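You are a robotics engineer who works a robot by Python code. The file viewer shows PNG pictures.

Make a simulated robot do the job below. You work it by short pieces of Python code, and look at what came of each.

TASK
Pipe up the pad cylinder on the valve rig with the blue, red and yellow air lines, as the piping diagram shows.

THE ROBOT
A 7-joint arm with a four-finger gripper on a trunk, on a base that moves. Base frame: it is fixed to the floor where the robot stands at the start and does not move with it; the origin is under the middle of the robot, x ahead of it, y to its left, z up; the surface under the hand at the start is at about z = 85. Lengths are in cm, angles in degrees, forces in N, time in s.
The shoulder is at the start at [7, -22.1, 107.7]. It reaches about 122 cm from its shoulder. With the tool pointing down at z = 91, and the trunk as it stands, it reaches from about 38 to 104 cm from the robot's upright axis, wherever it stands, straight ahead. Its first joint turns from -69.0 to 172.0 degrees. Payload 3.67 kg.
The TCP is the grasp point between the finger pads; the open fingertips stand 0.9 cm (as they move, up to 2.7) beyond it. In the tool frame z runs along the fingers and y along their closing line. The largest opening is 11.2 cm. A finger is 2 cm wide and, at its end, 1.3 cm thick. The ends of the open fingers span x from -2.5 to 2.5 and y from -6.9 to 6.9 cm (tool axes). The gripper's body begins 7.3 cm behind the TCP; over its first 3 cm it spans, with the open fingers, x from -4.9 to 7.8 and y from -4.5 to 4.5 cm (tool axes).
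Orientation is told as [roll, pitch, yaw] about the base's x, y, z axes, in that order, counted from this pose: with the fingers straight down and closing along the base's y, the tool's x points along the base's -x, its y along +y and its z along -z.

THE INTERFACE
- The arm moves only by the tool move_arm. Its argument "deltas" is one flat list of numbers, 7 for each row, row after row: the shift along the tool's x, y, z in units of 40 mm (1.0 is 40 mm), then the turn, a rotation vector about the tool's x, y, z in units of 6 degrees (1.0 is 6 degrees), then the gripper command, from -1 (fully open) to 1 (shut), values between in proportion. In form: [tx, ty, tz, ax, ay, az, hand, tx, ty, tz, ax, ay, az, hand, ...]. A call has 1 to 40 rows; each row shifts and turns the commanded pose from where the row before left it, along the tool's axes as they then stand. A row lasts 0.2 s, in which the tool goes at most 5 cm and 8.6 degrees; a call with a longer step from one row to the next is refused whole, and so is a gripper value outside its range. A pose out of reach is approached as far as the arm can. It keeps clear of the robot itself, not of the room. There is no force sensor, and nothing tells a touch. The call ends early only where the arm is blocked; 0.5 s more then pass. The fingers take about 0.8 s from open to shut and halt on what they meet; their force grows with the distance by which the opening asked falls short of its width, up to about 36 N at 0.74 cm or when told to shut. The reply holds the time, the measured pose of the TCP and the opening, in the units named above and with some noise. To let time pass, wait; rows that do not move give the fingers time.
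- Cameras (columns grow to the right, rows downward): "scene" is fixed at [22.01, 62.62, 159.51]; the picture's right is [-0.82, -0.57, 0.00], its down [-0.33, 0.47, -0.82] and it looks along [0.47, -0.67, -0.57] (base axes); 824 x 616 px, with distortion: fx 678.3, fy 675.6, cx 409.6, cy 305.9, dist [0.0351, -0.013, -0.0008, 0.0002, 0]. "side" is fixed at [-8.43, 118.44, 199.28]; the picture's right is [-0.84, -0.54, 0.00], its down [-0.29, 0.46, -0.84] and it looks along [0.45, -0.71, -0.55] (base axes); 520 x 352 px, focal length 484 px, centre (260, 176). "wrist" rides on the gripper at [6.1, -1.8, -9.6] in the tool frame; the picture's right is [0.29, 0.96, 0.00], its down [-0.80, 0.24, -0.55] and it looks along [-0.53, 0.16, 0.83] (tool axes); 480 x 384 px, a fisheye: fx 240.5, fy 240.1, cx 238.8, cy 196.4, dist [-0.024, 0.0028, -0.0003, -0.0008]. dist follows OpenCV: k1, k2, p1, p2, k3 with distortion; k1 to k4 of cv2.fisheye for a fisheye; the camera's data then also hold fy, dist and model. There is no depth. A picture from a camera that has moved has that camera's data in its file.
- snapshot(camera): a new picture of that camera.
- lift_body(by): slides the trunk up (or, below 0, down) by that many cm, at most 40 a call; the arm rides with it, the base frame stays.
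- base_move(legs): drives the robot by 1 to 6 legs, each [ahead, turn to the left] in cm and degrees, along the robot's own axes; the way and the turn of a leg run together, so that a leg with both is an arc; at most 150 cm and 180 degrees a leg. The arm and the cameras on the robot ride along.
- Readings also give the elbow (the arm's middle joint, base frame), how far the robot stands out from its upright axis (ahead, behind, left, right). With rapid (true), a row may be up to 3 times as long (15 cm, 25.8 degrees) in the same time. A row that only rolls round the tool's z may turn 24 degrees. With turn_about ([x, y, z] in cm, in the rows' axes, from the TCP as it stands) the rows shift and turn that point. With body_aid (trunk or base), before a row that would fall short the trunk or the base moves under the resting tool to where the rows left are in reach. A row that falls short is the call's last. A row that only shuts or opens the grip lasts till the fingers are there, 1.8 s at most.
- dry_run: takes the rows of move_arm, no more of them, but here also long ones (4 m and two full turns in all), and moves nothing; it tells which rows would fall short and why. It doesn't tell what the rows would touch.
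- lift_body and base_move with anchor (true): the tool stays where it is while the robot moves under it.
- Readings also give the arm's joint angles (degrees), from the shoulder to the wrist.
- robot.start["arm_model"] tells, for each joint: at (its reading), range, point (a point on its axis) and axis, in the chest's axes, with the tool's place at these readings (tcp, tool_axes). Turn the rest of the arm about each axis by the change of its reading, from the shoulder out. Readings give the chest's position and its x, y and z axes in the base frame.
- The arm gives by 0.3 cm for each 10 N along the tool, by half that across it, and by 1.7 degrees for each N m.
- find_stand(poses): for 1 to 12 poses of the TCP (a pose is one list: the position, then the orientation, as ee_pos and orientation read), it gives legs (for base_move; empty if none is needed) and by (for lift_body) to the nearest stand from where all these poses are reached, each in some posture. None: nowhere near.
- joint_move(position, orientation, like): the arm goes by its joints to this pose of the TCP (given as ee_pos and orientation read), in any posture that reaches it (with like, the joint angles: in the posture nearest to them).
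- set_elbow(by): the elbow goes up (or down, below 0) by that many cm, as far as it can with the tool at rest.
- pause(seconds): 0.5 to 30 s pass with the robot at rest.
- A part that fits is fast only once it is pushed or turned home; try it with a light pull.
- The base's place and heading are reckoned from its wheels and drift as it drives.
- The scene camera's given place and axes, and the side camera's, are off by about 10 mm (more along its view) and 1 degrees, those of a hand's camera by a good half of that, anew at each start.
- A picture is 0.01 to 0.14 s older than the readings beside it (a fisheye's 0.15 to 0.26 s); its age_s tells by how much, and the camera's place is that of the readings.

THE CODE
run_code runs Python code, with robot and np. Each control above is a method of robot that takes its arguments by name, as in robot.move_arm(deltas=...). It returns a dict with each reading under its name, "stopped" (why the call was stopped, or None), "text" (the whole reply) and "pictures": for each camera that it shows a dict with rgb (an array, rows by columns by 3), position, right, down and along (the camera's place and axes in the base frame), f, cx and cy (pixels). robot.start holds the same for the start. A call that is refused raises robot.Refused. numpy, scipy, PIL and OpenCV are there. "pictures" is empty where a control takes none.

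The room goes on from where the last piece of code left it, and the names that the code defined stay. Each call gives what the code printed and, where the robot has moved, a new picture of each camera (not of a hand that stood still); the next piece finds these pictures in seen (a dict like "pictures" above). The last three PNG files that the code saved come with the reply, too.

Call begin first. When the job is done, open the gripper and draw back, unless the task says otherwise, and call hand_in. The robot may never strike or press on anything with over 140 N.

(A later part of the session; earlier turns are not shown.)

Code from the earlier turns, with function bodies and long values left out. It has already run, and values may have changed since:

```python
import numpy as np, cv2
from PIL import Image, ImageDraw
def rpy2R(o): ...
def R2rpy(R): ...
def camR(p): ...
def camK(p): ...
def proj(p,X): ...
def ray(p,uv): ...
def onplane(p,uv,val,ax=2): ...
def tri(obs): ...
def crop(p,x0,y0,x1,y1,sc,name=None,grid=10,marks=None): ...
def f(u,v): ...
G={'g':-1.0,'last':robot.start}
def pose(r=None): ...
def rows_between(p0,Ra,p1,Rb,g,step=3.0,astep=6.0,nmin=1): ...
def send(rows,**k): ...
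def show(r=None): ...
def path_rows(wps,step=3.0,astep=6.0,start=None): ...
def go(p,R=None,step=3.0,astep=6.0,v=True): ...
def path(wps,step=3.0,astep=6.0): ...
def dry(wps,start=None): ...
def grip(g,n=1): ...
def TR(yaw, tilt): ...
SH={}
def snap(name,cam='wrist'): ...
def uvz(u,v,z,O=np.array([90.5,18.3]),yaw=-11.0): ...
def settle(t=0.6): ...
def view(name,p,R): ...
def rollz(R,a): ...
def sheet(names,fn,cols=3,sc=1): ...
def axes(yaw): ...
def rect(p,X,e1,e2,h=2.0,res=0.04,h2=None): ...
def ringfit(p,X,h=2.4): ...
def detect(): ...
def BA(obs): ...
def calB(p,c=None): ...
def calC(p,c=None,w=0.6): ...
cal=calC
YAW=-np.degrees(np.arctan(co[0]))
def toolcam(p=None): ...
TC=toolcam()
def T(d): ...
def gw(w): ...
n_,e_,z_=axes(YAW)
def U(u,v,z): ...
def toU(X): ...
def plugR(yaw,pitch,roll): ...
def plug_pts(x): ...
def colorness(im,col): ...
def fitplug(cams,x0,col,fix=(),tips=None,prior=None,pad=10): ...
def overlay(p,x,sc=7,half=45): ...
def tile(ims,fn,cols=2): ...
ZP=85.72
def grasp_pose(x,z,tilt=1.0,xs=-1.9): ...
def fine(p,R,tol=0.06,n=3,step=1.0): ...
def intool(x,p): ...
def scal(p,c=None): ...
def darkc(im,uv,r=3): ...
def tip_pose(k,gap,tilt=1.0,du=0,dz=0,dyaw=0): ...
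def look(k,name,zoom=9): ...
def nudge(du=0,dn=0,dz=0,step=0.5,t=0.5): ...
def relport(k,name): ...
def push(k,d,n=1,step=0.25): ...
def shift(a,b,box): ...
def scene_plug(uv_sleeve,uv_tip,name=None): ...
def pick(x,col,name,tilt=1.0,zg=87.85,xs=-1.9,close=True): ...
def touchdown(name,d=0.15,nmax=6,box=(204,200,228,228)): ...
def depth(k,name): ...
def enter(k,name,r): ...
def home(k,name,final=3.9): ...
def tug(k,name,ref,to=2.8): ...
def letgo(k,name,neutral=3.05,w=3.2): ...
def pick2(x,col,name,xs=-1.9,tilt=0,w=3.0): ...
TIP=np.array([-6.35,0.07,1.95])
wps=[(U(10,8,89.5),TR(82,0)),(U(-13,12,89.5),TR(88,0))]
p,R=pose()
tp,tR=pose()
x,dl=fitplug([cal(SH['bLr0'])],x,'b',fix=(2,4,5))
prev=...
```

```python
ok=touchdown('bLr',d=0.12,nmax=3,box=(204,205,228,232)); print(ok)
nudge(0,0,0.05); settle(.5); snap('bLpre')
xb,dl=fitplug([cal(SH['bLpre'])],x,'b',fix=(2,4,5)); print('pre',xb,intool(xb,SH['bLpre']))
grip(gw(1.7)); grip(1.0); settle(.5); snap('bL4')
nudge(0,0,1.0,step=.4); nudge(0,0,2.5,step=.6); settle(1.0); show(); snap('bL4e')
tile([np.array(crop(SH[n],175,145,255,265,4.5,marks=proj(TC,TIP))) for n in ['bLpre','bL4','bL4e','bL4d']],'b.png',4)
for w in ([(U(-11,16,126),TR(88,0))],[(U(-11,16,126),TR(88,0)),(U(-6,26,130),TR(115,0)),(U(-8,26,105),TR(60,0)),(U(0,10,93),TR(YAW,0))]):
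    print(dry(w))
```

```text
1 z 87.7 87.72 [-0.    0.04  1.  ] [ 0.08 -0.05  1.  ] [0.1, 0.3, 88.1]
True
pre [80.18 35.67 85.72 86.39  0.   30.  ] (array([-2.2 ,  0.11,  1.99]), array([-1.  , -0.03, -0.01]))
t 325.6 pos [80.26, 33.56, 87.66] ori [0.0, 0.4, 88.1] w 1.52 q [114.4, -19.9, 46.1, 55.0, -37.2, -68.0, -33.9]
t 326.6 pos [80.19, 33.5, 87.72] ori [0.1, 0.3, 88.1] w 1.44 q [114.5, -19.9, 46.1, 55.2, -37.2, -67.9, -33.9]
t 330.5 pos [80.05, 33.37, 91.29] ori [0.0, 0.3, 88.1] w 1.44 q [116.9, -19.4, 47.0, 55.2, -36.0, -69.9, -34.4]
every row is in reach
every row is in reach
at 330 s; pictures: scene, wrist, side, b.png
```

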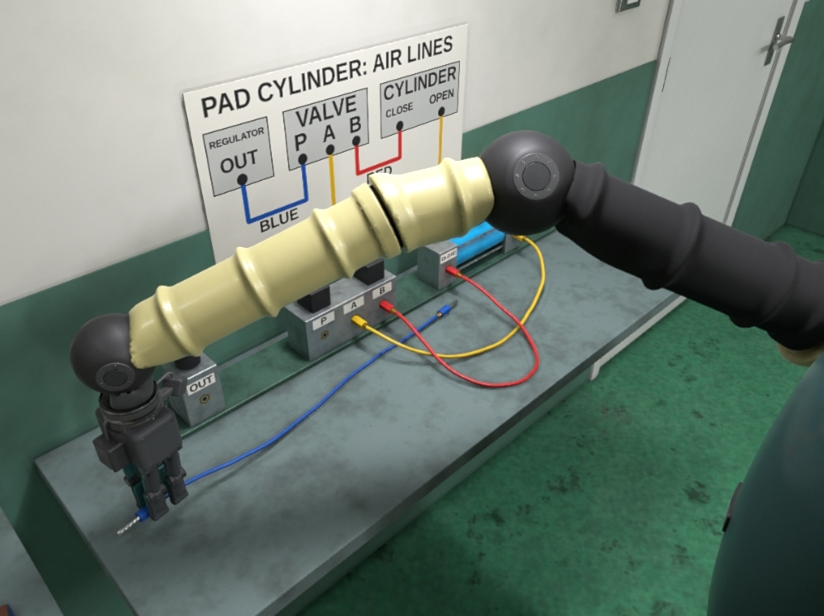

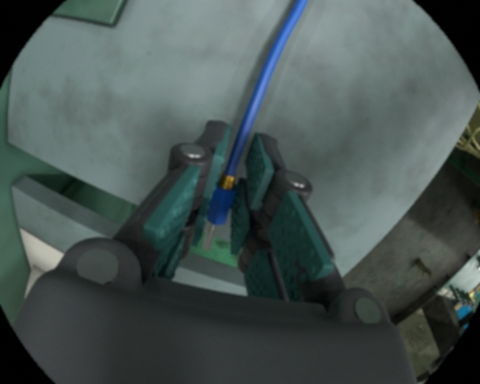

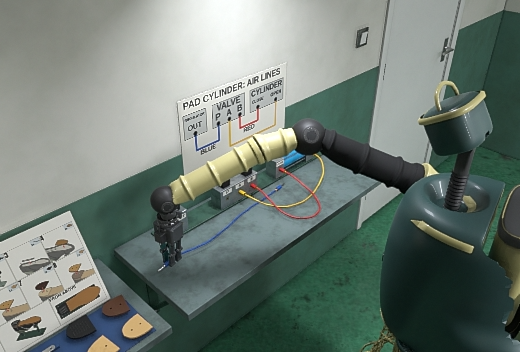

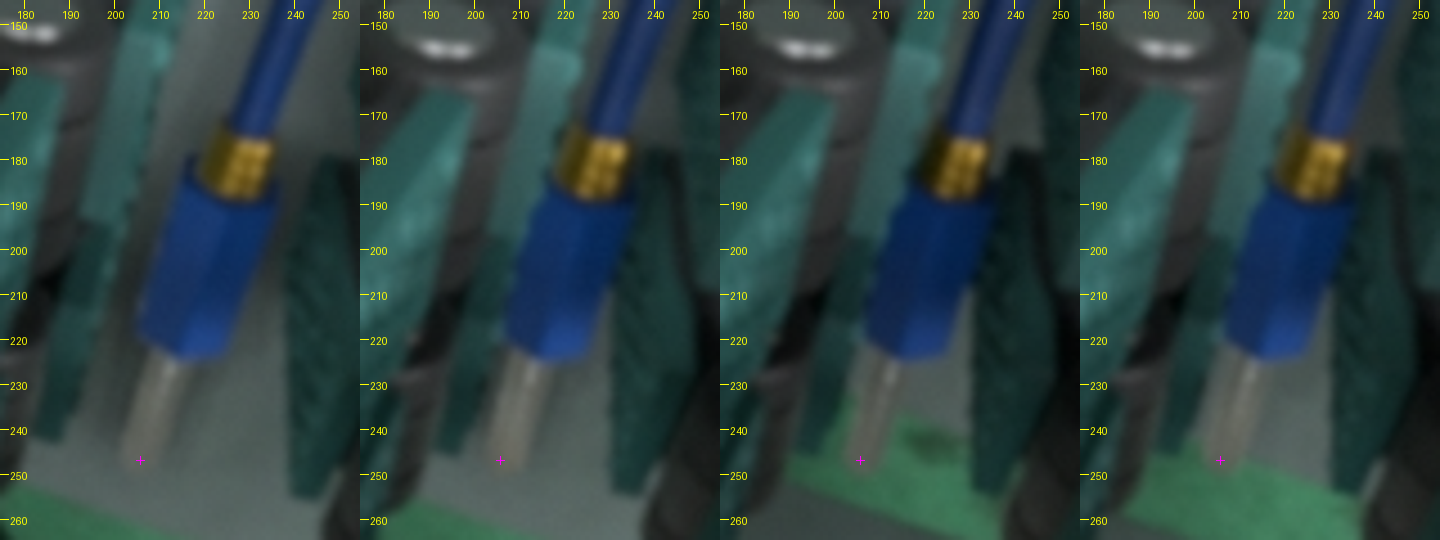

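```python
path([(U(-12,14,110),TR(88,0))],step=1.0); settle(); snap('bLu1'); ps=snap('s2','scene')
Image.fromarray(ps['rgb']).save('a.png')
if G['last']['grip_width']>1.3:
    path([(U(-11,16,124),TR(88,0))],step=1.0); settle(); snap('bLu2')
tile([np.array(crop(SH[n],175,145,255,265,4.5,marks=proj(TC,TIP))) for n in ['bL4e','bLu1','bLu2']],'b.png',3)
```

```text
t 334.6 pos [78.0, 33.09, 109.97] ori [0.0, 0.3, 88.1] w 1.44 q [127.2, -17.5, 53.1, 51.9, -32.3, -82.4, -35.7]
t 338.7 pos [75.93, 32.12, 123.75] ori [0.2, -0.4, 87.7] w 1.44 q [132.2, -17.5, 57.8, 43.3, -31.0, -94.4, -36.8]
at 339 s; pictures: scene, wrist, side, a.png, b.png
```

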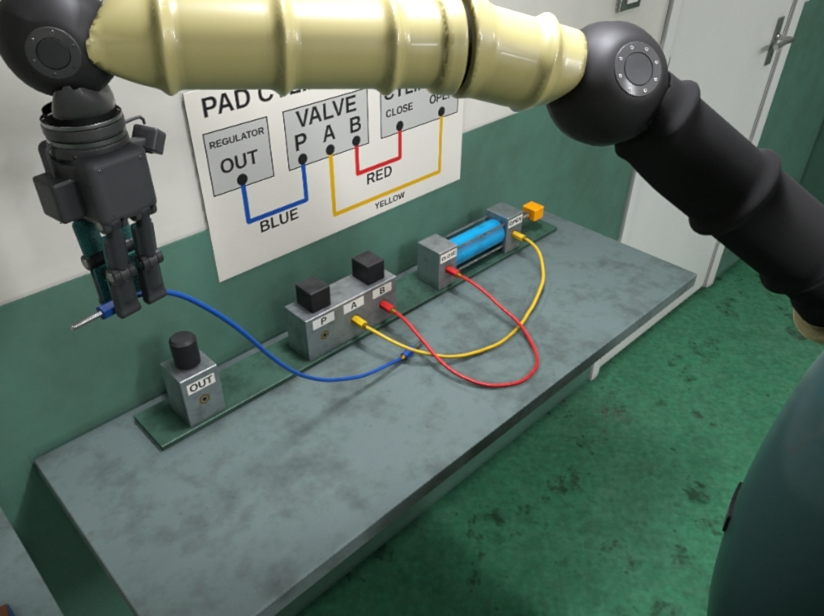

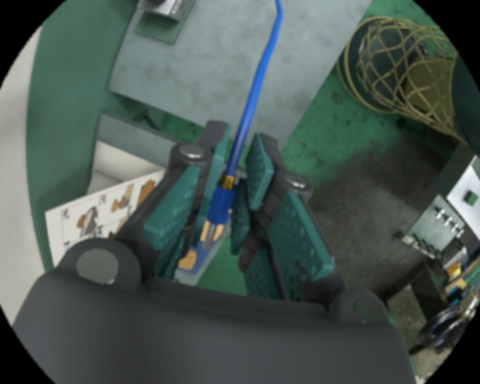

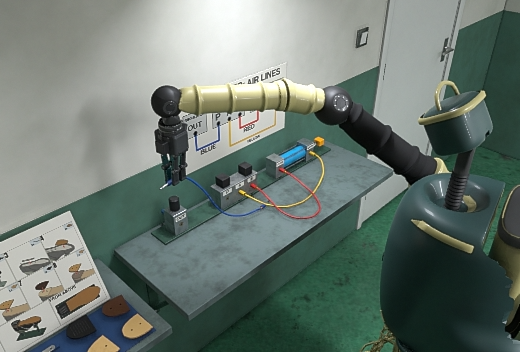

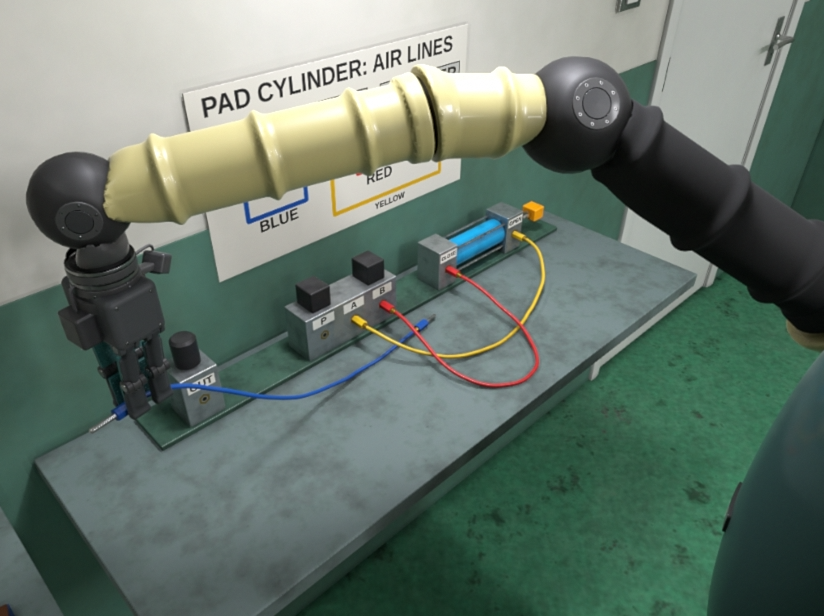

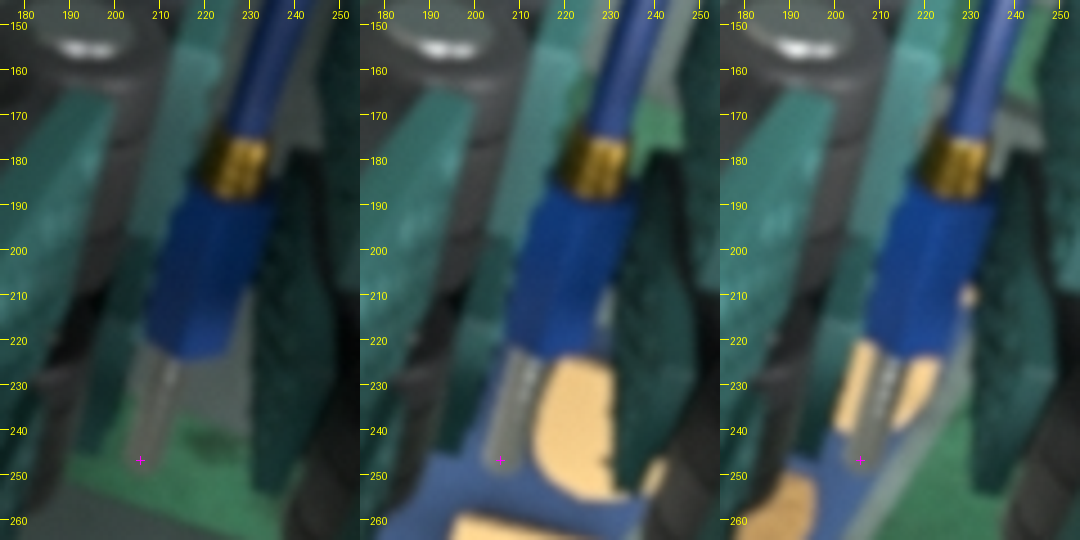

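```python
S=scal(seen['scene']); print(toU(onplane(S,(410,353),ZP)))
wps=[(U(-12,17,134),TR(84,0))]
print(dry(wps)); path(wps,step=0.8); settle(); snap('bLu3')
crop(snap('s3','scene'),250,270,470,420,6,'a.png')
```

```text
[33.09  9.66 85.72]
would fall short: row 1 (row 1: the arm would meet the robot's body; short by 3.0 cm and 1.0 degrees; the last pose is in reach with the trunk moved by 5.0 cm; with body_aid the robot looks for a place from which the rows are in reach)
t 343.3 pos [75.16, 33.17, 131.69] ori [0.0, 0.1, 85.0] w 1.44 q [122.8, -22.0, 95.6, 25.2, -69.5, -113.9, -32.0]
at 344 s; pictures: scene, wrist, side, a.png
```

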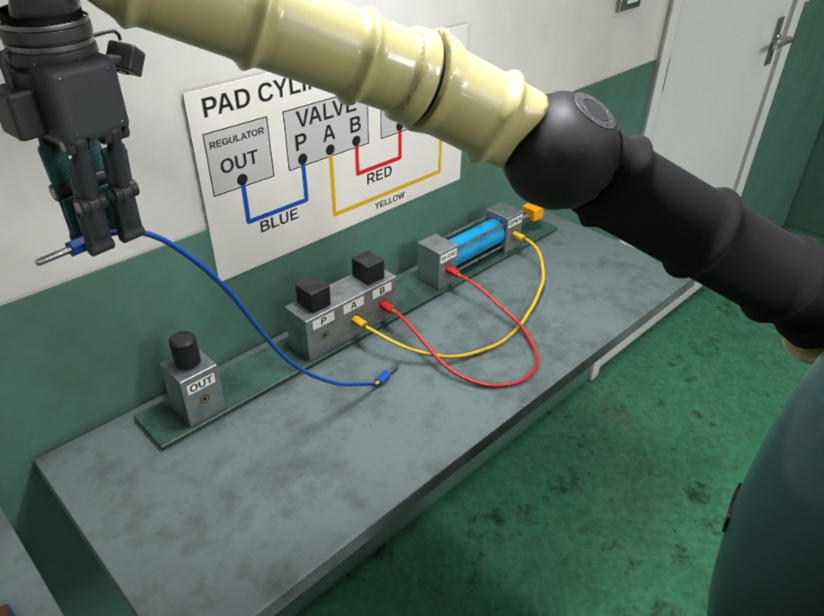

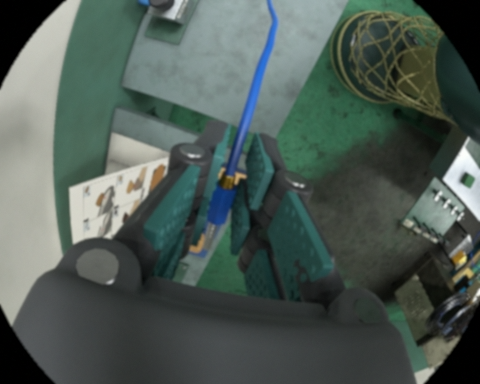

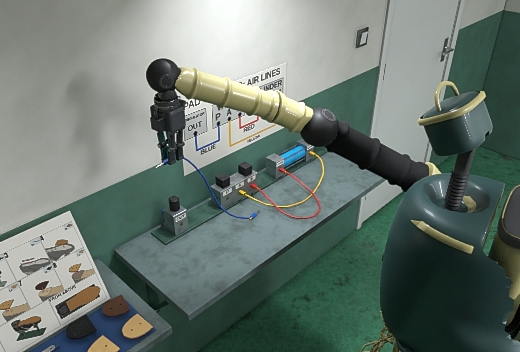

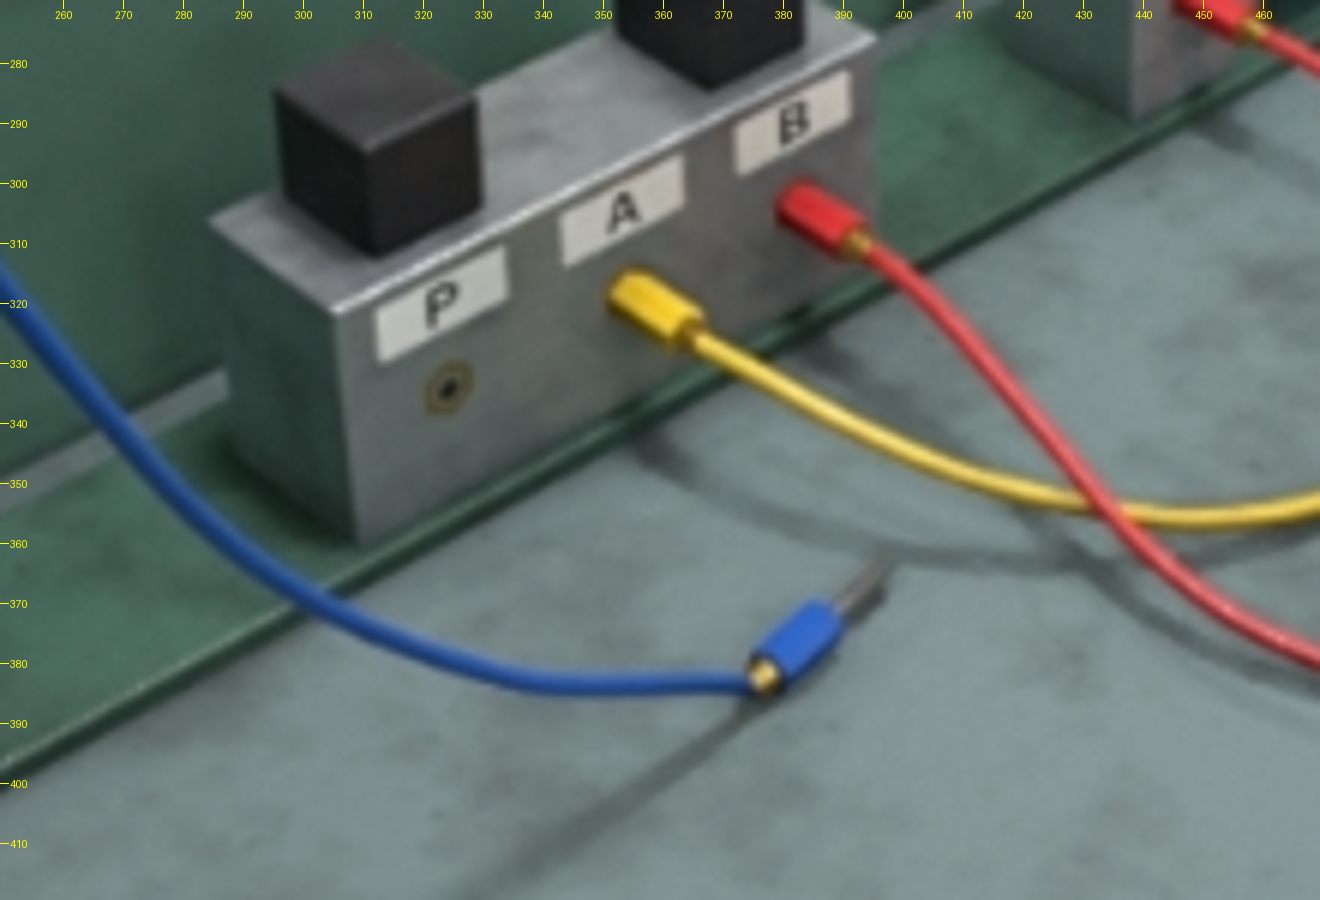

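```python
r=robot.lift_body(by=14,anchor=True); G['last']=r; print(r['text'])
for w in ([(U(-11,20,137),TR(88,0))],[(U(-11,20,137),TR(88,0)),(U(-8,28,136),TR(110,0)),(U(-8,27,112),TR(70,0)),(U(-5,18,98),TR(25,0)),(U(0,10,93),TR(YAW,0))]):
    print(dry(w))
```

```text
clock: 346.7
ee_pos: [75.12, 33.29, 131.69]
orientation: [0.0, 0.1, 85.0]
grip_width: 1.44
joint angles: [113.1, -12.1, 94.2, 50.9, -71.7, -103.4, -19.0]
elbow: [52.95, -7.6, 141.5]
trunk travel left (down, up): [-66.5, 17.5]
robot x, y, heading: [-0.09, -0.02, 0.2]
stands out: [80.9, 28.0, 39.0, 30.1]
chest position: [0.07, 0.04, 121.69]
chest axes: [[1.0, 0.0, -0.0003], [0.0, 1.0, 0.0], [0.0003, 0.0, 1.0]]
every row is in reach
every row is in reach
at 347 s; pictures: scene, wrist, side
```

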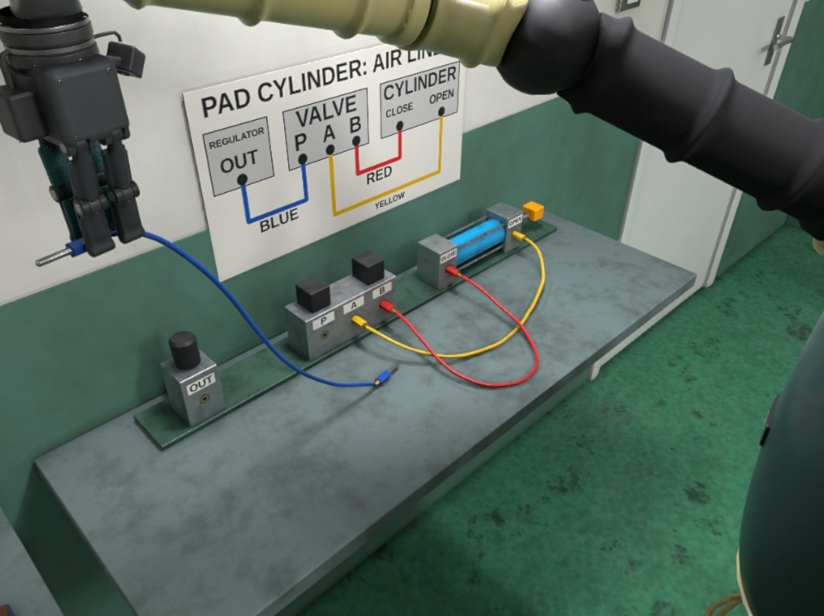

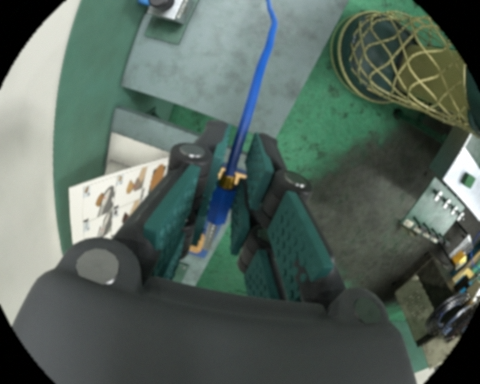

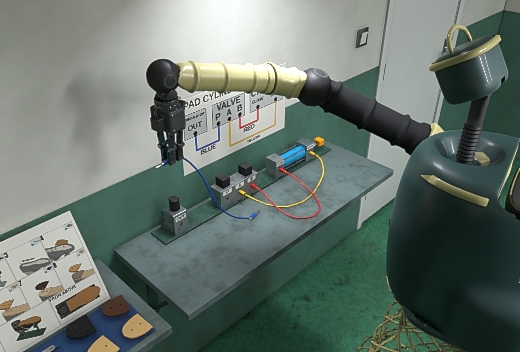

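```python
path([(U(-12,24,136),TR(88,0))],step=0.8); settle(); a=snap('s4','scene')['rgb']
path([(U(-12,20,131),TR(45,0))],step=0.8,astep=3); settle(); b=snap('s5','scene')['rgb']
Image.fromarray(np.vstack([a[150:520,:600],b[150:520,:600]])).resize((900,1110)).save('a.png')
```

```text
t 349.3 pos [68.07, 34.98, 135.89] ori [-0.2, 0.0, 87.7] w 1.44 q [120.6, -11.2, 90.3, 57.7, -61.5, -100.7, -15.9]
t 353.4 pos [72.01, 33.95, 130.98] ori [0.3, -0.1, 45.2] w 1.44 q [120.0, -10.9, 82.7, 56.6, -58.2, -95.6, 22.0]
at 354 s; pictures: scene, wrist, side, a.png
```

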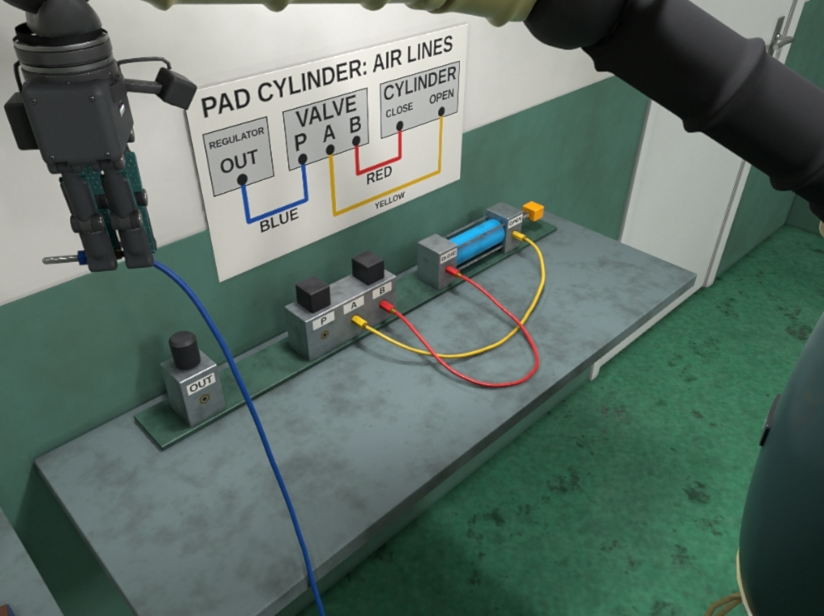

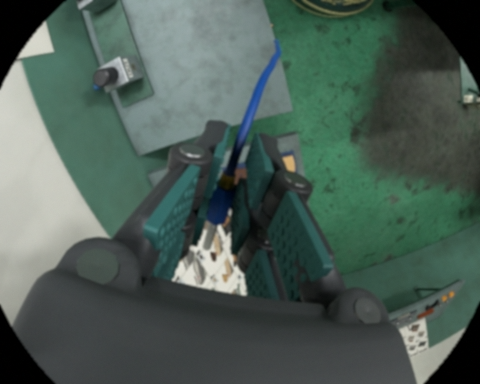

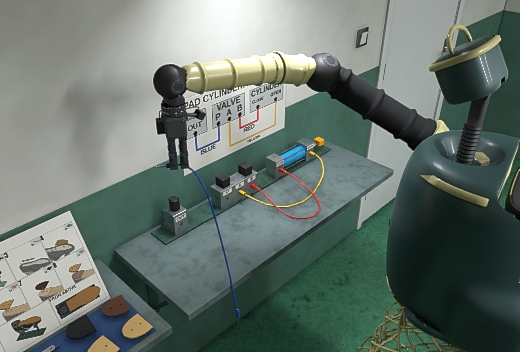

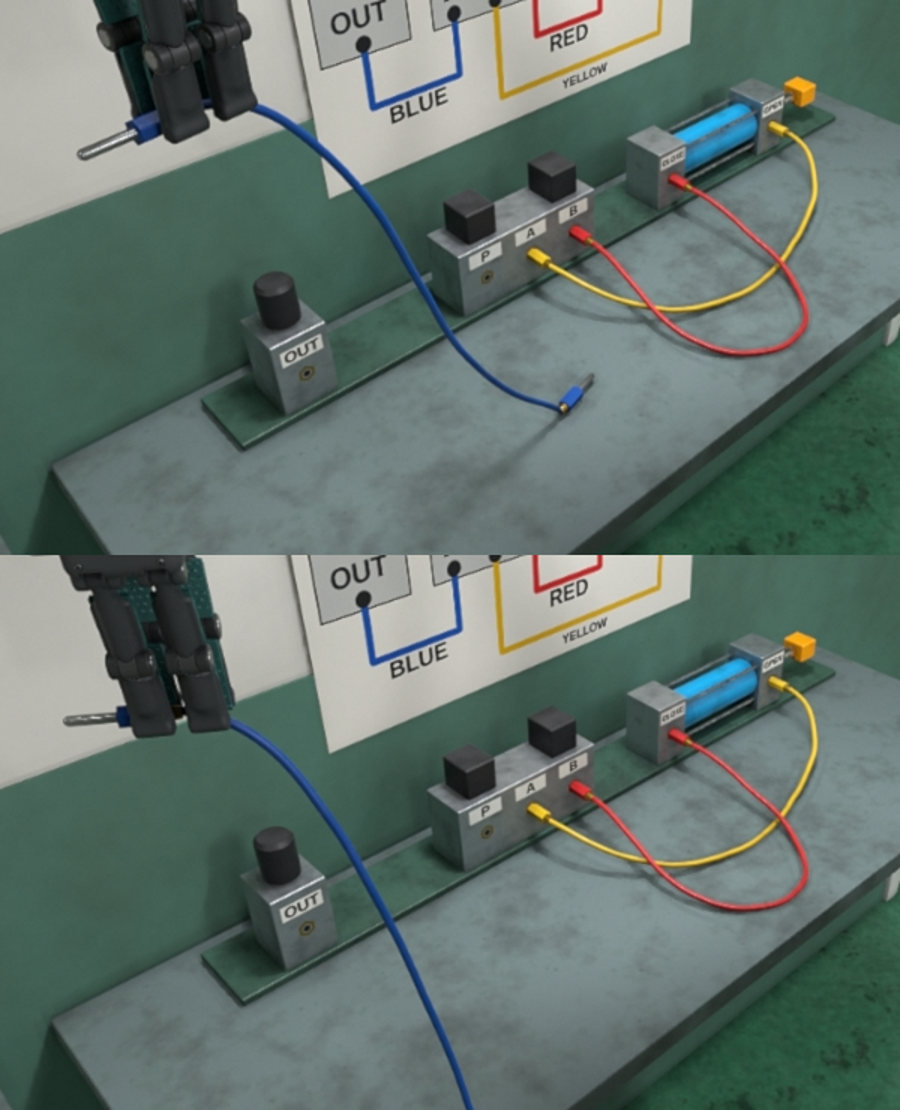

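```python
r=robot.lift_body(by=9); G['last']=r; show()
r=robot.lift_body(by=8); G['last']=r; show(); settle(3)
sd=snap('d1','side'); ps=snap('s6','scene')
crop(sd,130,40,330,340,4,'a.png',grid=20)
for w in ([(U(-8,20,150),TR(78,0)),(U(30,23,150),TR(78,0)),(U(26,23,143),TR(78,0)),(U(16,23,136),TR(78,0)),(U(5,23,124),TR(78,0)),(U(-5,23,110),TR(78,0))],):
    print(dry(w))
```

```text
t 358.8 pos [72.31, 34.01, 139.82] ori [0.3, 0.0, 45.3] w 1.44 q [119.5, -10.9, 83.3, 56.5, -58.9, -95.9, 22.1]
t 360.4 pos [72.21, 34.04, 147.95] ori [0.3, 0.0, 45.3] w 1.44 q [119.5, -10.8, 83.5, 56.6, -59.0, -96.0, 22.2]
every row is in reach
at 364 s; pictures: scene, wrist, side, a.png
```

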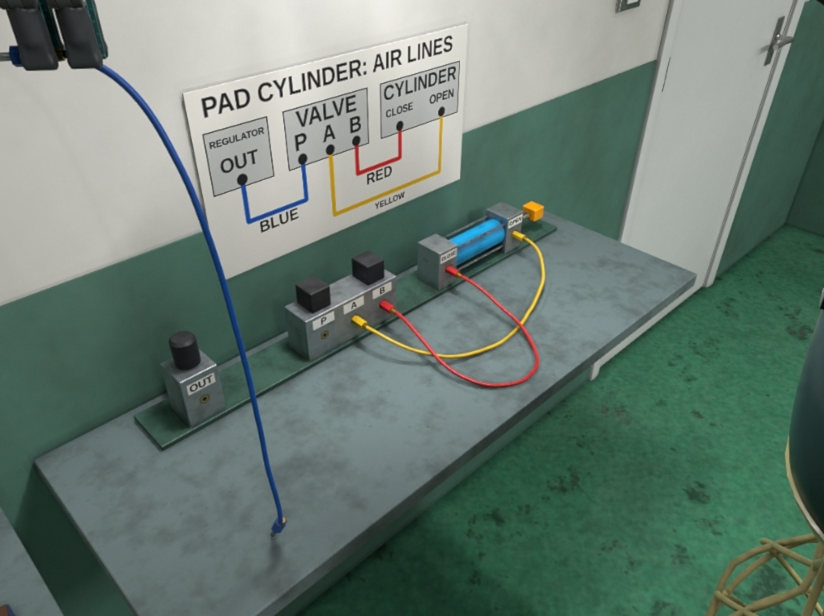

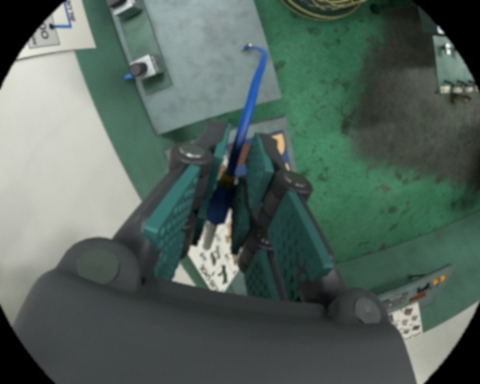

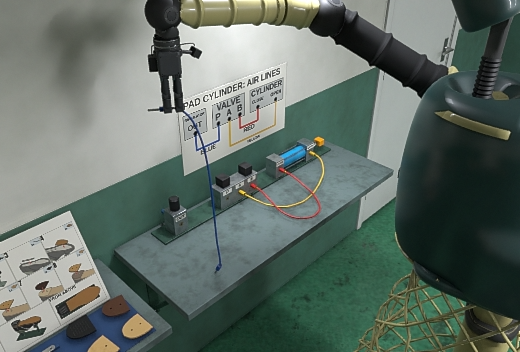

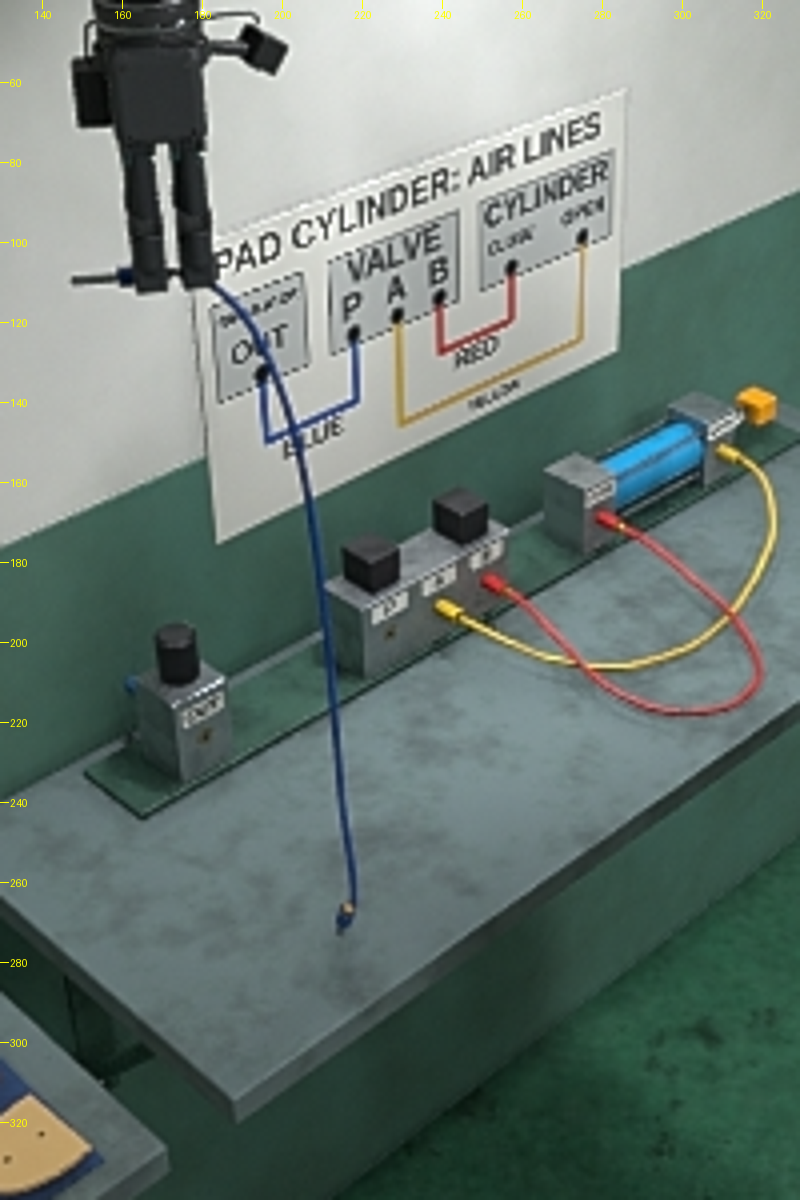

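```python
settle(2); w=snap('d2w'); ps=snap('s7','scene')
crop(ps,245,490,315,560,9,'a.png'); crop(w,225,25,285,85,10,'b.png')
X,e=tri([(scal(ps),(278.5,527)),(cal(w),(247,47))]); print(toU(X),e,toU(pose()[0]))
```

```text
[-4.02 24.76 87.44] [array([ 2.1, -0.7]), array([-0.1,  0.9])] [-11.94  19.81 147.96]
at 368 s; pictures: scene, wrist, side, a.png, b.png
```

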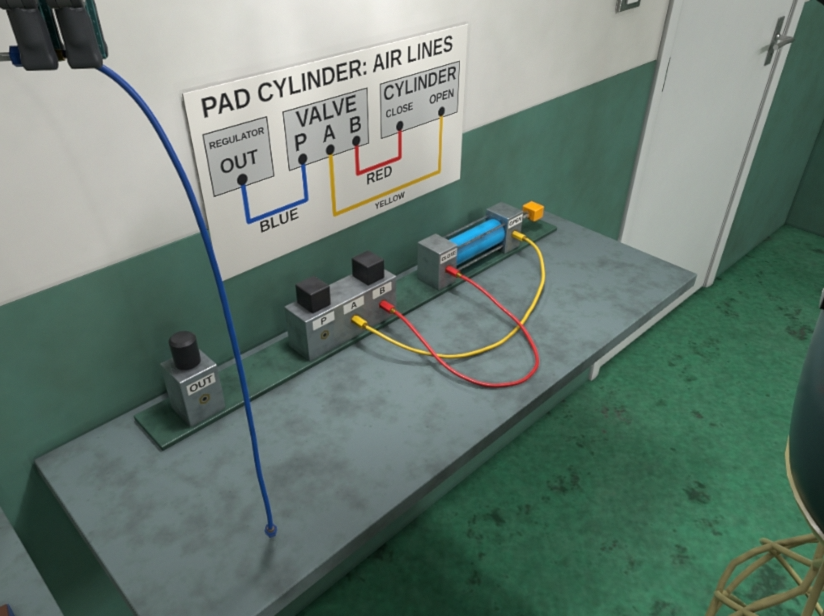

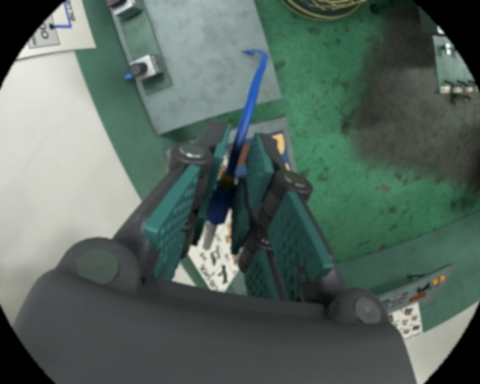

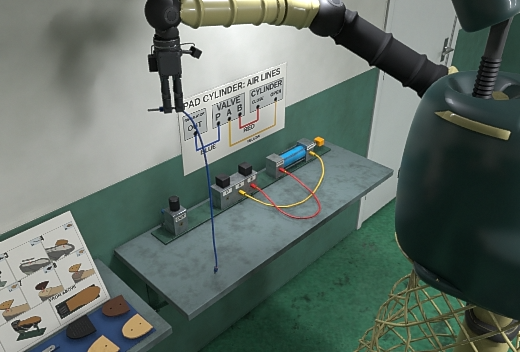

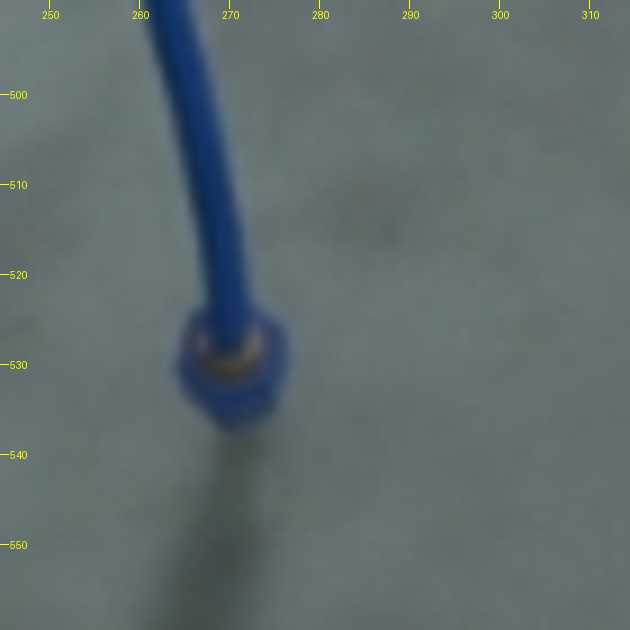

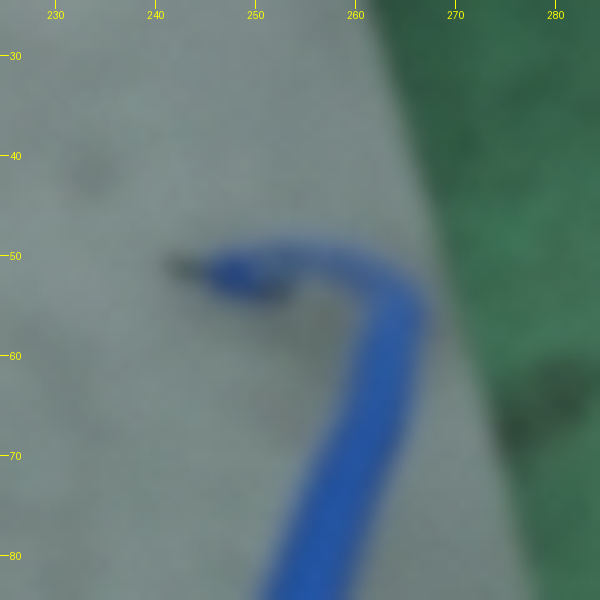

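```python
wps=[(U(-9,20,153.5),TR(50,0)),(U(5,22,154.5),TR(78,0)),(U(33,23,154.5),TR(78,0))]
t=dry(wps); print(t)
if 'every' in t:
    path(wps,step=0.8,astep=2); settle(5); w=snap('d3w'); ps=snap('s8','scene')
    crop(ps,400,280,600,430,5,'a.png')
```

```text
every row is in reach
t 381.2 pos [59.48, -9.4, 154.55] ori [-0.2, -0.2, 78.0] w 1.44 q [130.4, 38.9, 84.3, 106.1, -54.3, -100.1, -9.1]
at 386 s; pictures: scene, wrist, side, a.png
```

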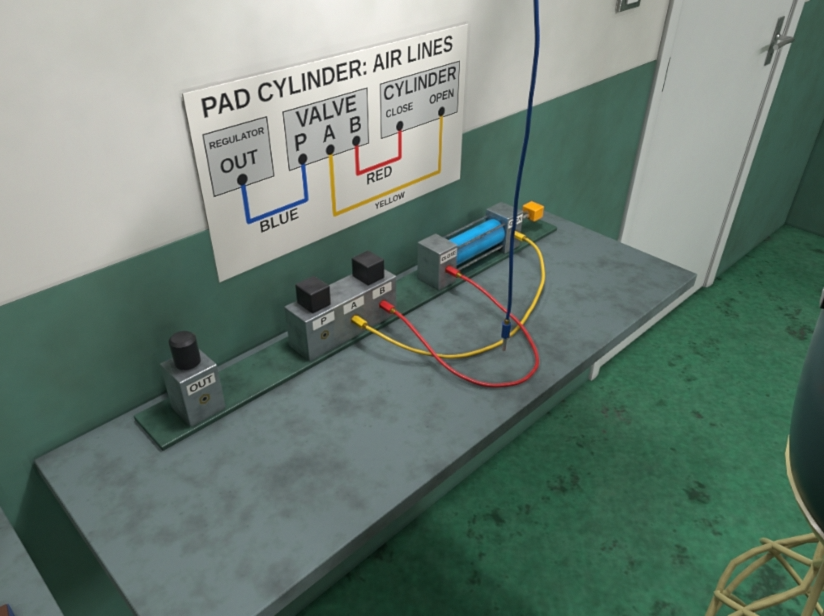

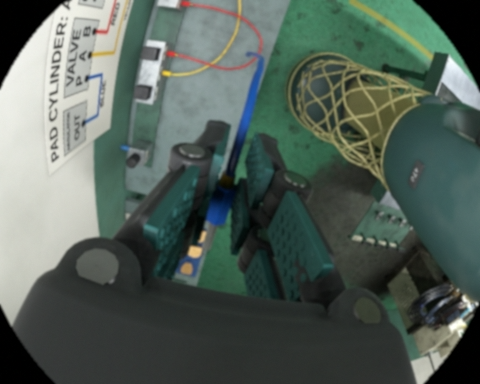

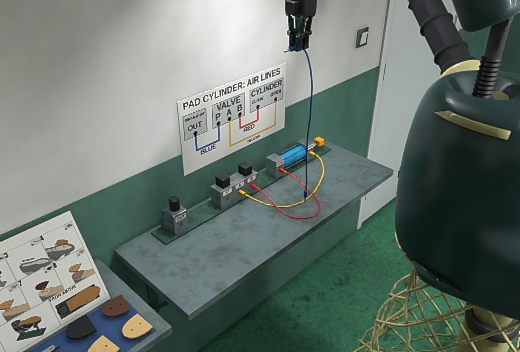

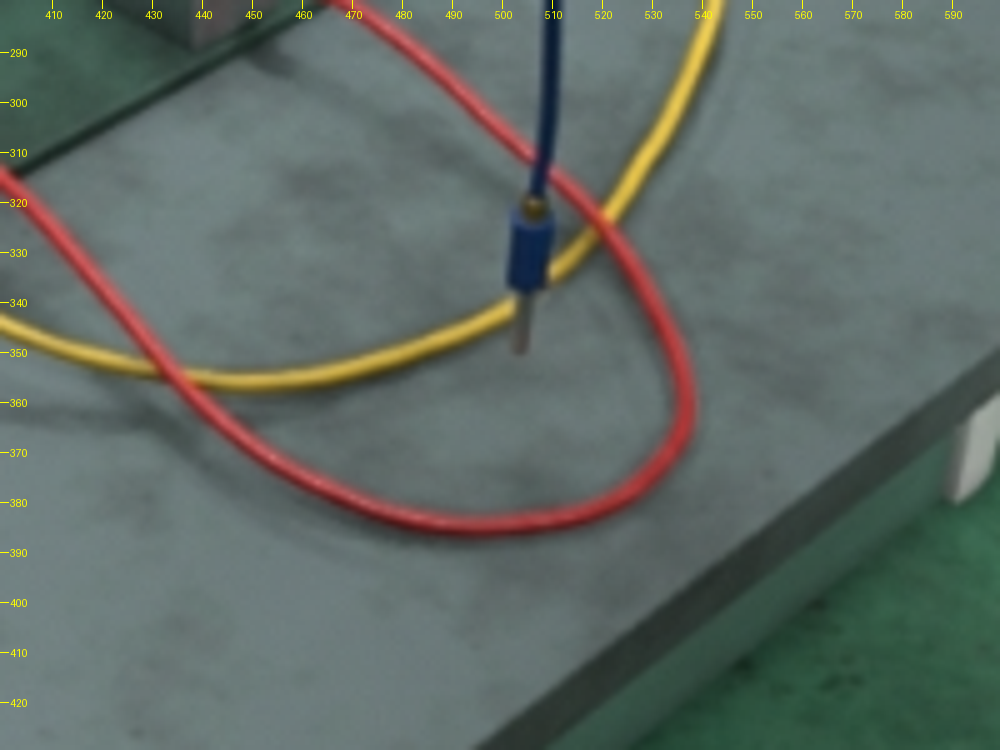

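```python
def topview(p,z=85.5,fn=None,u0=35,h=58,res=0.08):
    im,_=rect(p,U(u0,15,z),e_,-n_,h,res,21); im=im.copy()
    for uu in range(-20,95,10):
        xx=int((uu-u0+h)/res); cv2.line(im,(xx,0),(xx,10),(255,255,0)); cv2.putText(im,str(uu),(xx-8,24),0,.45,(255,255,0))
    for vv in range(-5,36,5):
        yy=int((vv-15+21)/res); cv2.line(im,(0,yy),(10,yy),(255,255,0)); cv2.putText(im,str(vv),(12,yy+4),0,.45,(255,255,0))
    if fn: Image.fromarray(im).save(fn)
    return im
topview(scal(SH['s8']),fn='a.png')
crop(SH['d3w'],225,25,285,85,10,'b.png')
X,e=tri([(scal(SH['s8']),(505.5,329)),(cal(SH['d3w']),(249,54))]); print(toU(X),e,toU(pose()[0]))
```

```text
[40.67 23.81 94.66] [array([1. , 0.1]), array([-0.5,  0.2])] [ 33.11  23.36 154.53]
at 386 s; pictures: a.png, b.png
```

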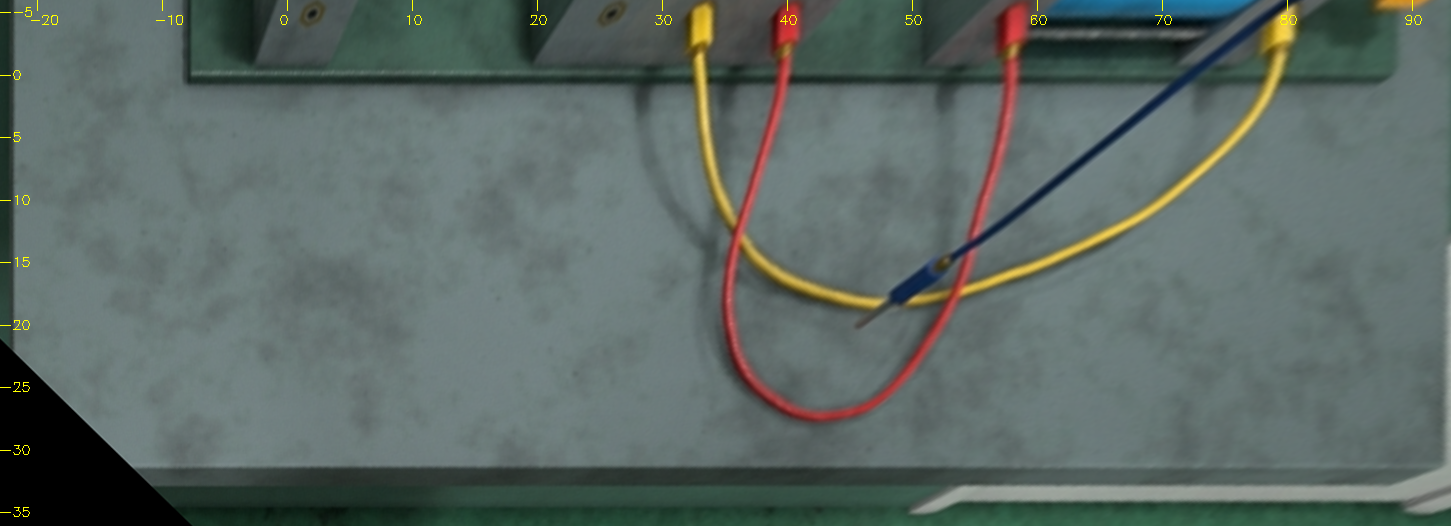

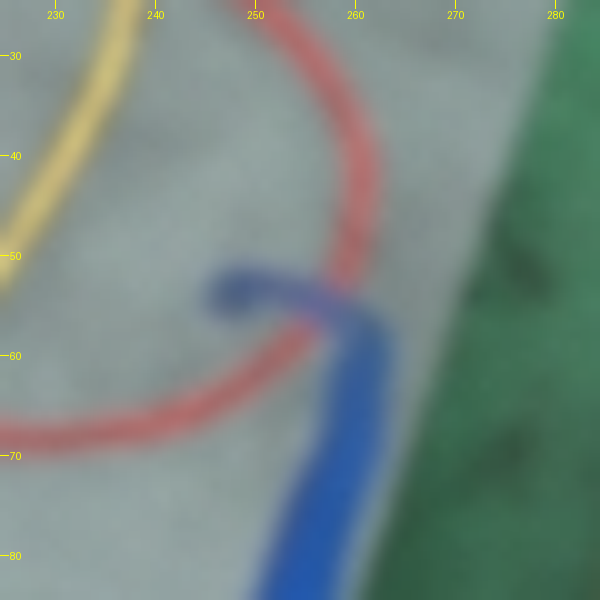

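```python
wps=[(U(15,16,154.5),TR(30,0)),(U(5,7,154),TR(-40,0))]
t=dry(wps+[(U(9,10,146),TR(-45,0)),(U(17,14,136),TR(-50,0)),(U(23,15,122),TR(-45,0)),(U(23,12,104),TR(-25,0)),(U(22.5,9,93),TR(YAW,0))]); print(t)
if 'every' in t:
    path(wps,step=0.8,astep=2.5); settle(5); w=snap('d4w'); ps=snap('s9','scene')
```

```text
every row is in reach
t 398.1 pos [81.18, 14.59, 154.1] ori [0.0, -0.2, -39.9] w 1.44 q [131.1, 0.0, 61.0, 57.9, -41.5, -92.4, 87.7]
at 403 s; pictures: scene, wrist, side
```

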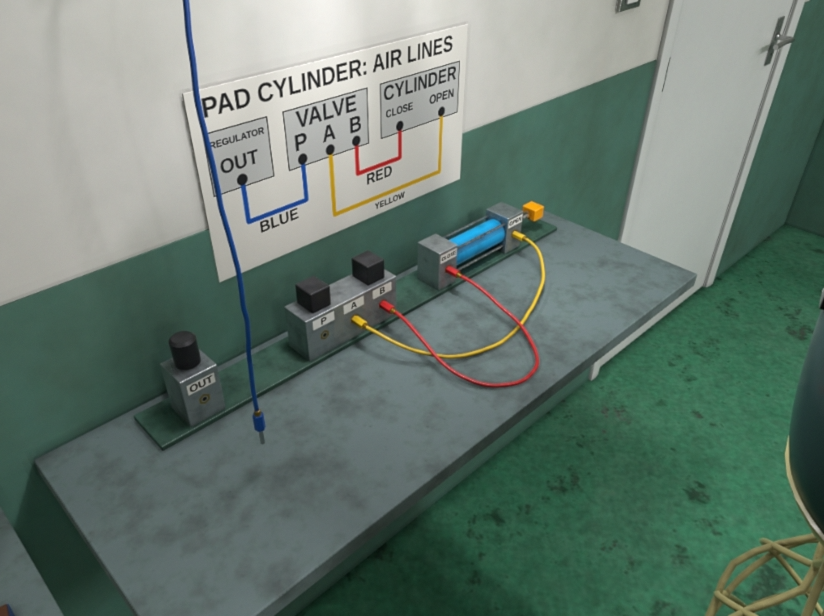

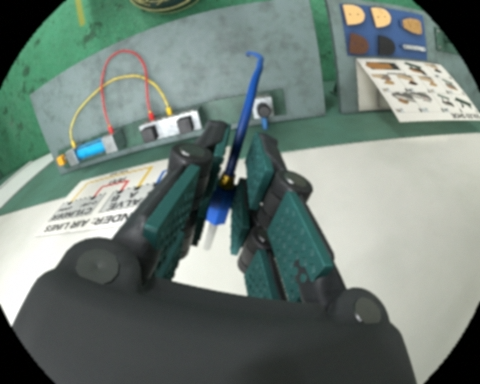

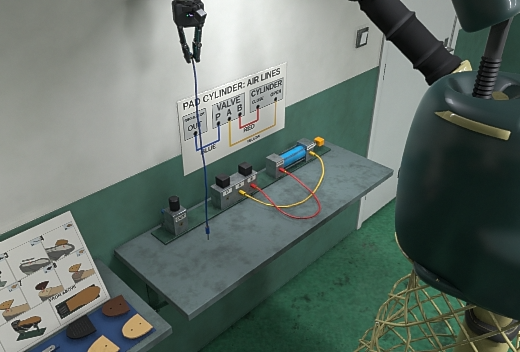

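```python
ims=[]
for wp in [[(U(4,7,149),TR(-40,0)),(U(11,10,147),TR(-48,0))],[(U(16,12,142),TR(-52,0))],[(U(21,14,135),TR(-52,0))]]:
    path(wp,step=0.7,astep=2); settle(1); ims.append(snap('tmp','scene')['rgb'][250:600,50:500])
tile(ims,'a.png',3)
```

```text
t 407.6 pos [77.27, 9.81, 146.89] ori [-0.4, 0.2, -48.2] w 1.44 q [133.2, 8.2, 58.2, 76.5, -42.4, -82.7, 100.5]
t 411.6 pos [74.09, 5.03, 142.05] ori [0.0, 0.0, -52.0] w 1.44 q [134.9, 14.1, 55.4, 88.5, -44.6, -75.9, 106.7]
t 415.8 pos [71.25, 0.45, 135.0] ori [0.1, 0.0, -51.9] w 1.44 q [134.7, 19.0, 51.7, 99.1, -48.8, -68.7, 109.2]
at 417 s; pictures: scene, wrist, side, a.png
```

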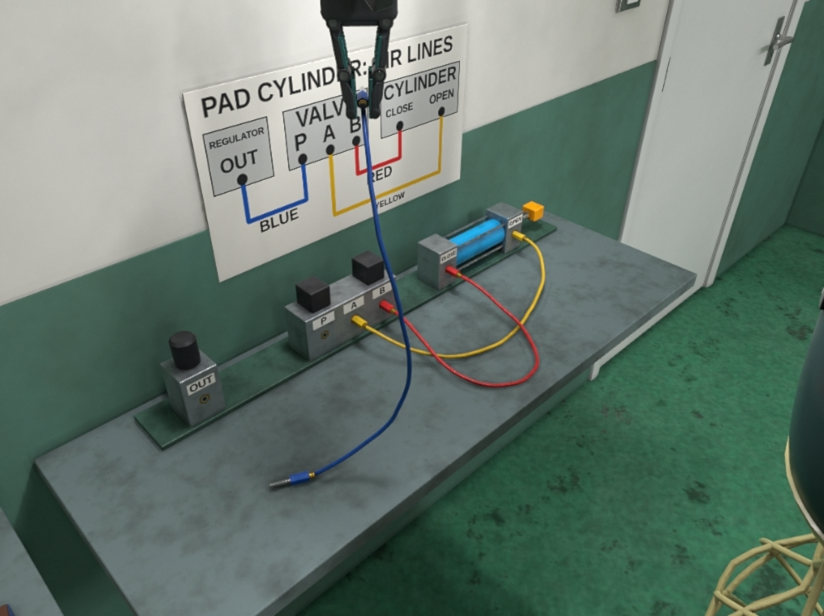

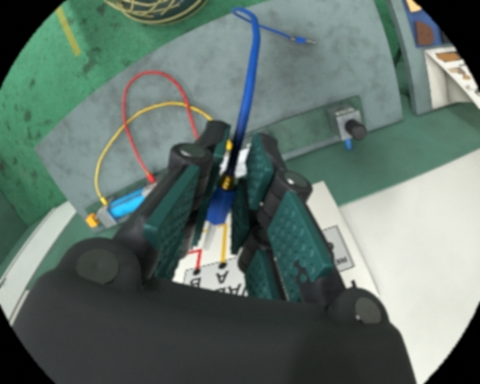

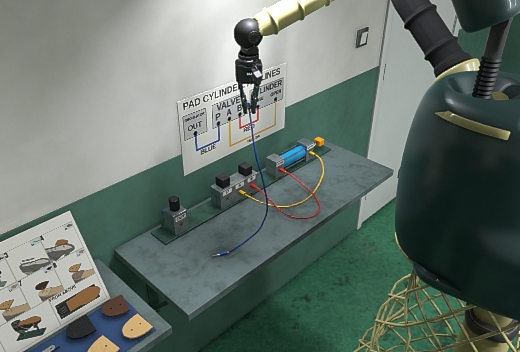

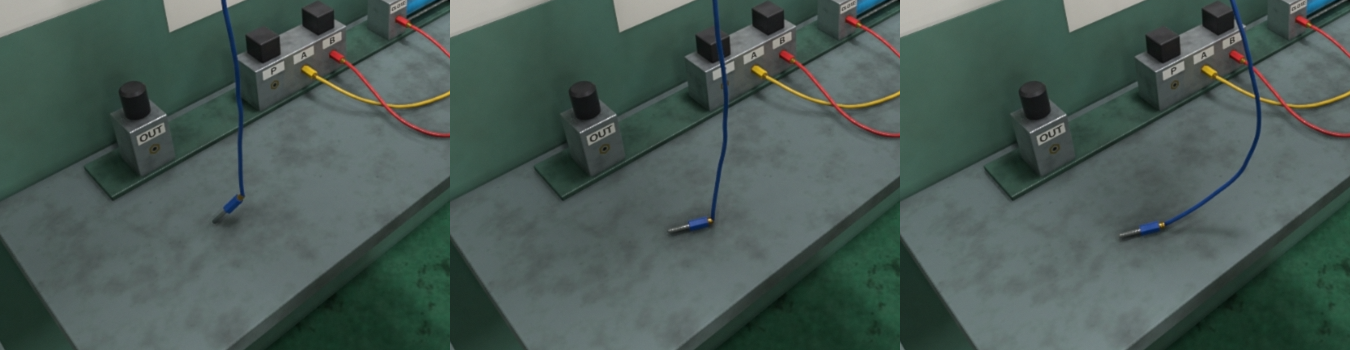

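```python
ims=[]
for wp in [[(U(24,11,126),TR(-50,0))],[(U(24,9.5,117),TR(-42,0))],[(U(23,9,108),TR(-30,0))]]:
    print(dry(wp)); path(wp,step=0.8,astep=2); settle(1); ims.append(snap('tmp','scene')['rgb'][250:600,50:500])
tile(ims,'a.png',3); topview(scal(SH['tmp']),fn='b.png')
```

```text
every row is in reach
t 420.3 pos [73.27, -2.92, 126.06] ori [-0.2, 0.1, -50.4] w 1.44 q [129.3, 20.5, 47.8, 100.4, -54.2, -62.9, 107.3]
every row is in reach
t 424.7 pos [75.15, -3.22, 116.8] ori [0.3, 0.0, -41.4] w 1.44 q [122.3, 19.4, 45.7, 99.0, -59.7, -57.3, 99.9]
every row is in reach
t 428.9 pos [75.46, -2.4, 107.98] ori [0.1, 0.1, -30.6] w 1.44 q [115.0, 17.5, 44.7, 96.9, -65.4, -53.1, 91.9]
at 430 s; pictures: scene, wrist, side, a.png, b.png
```

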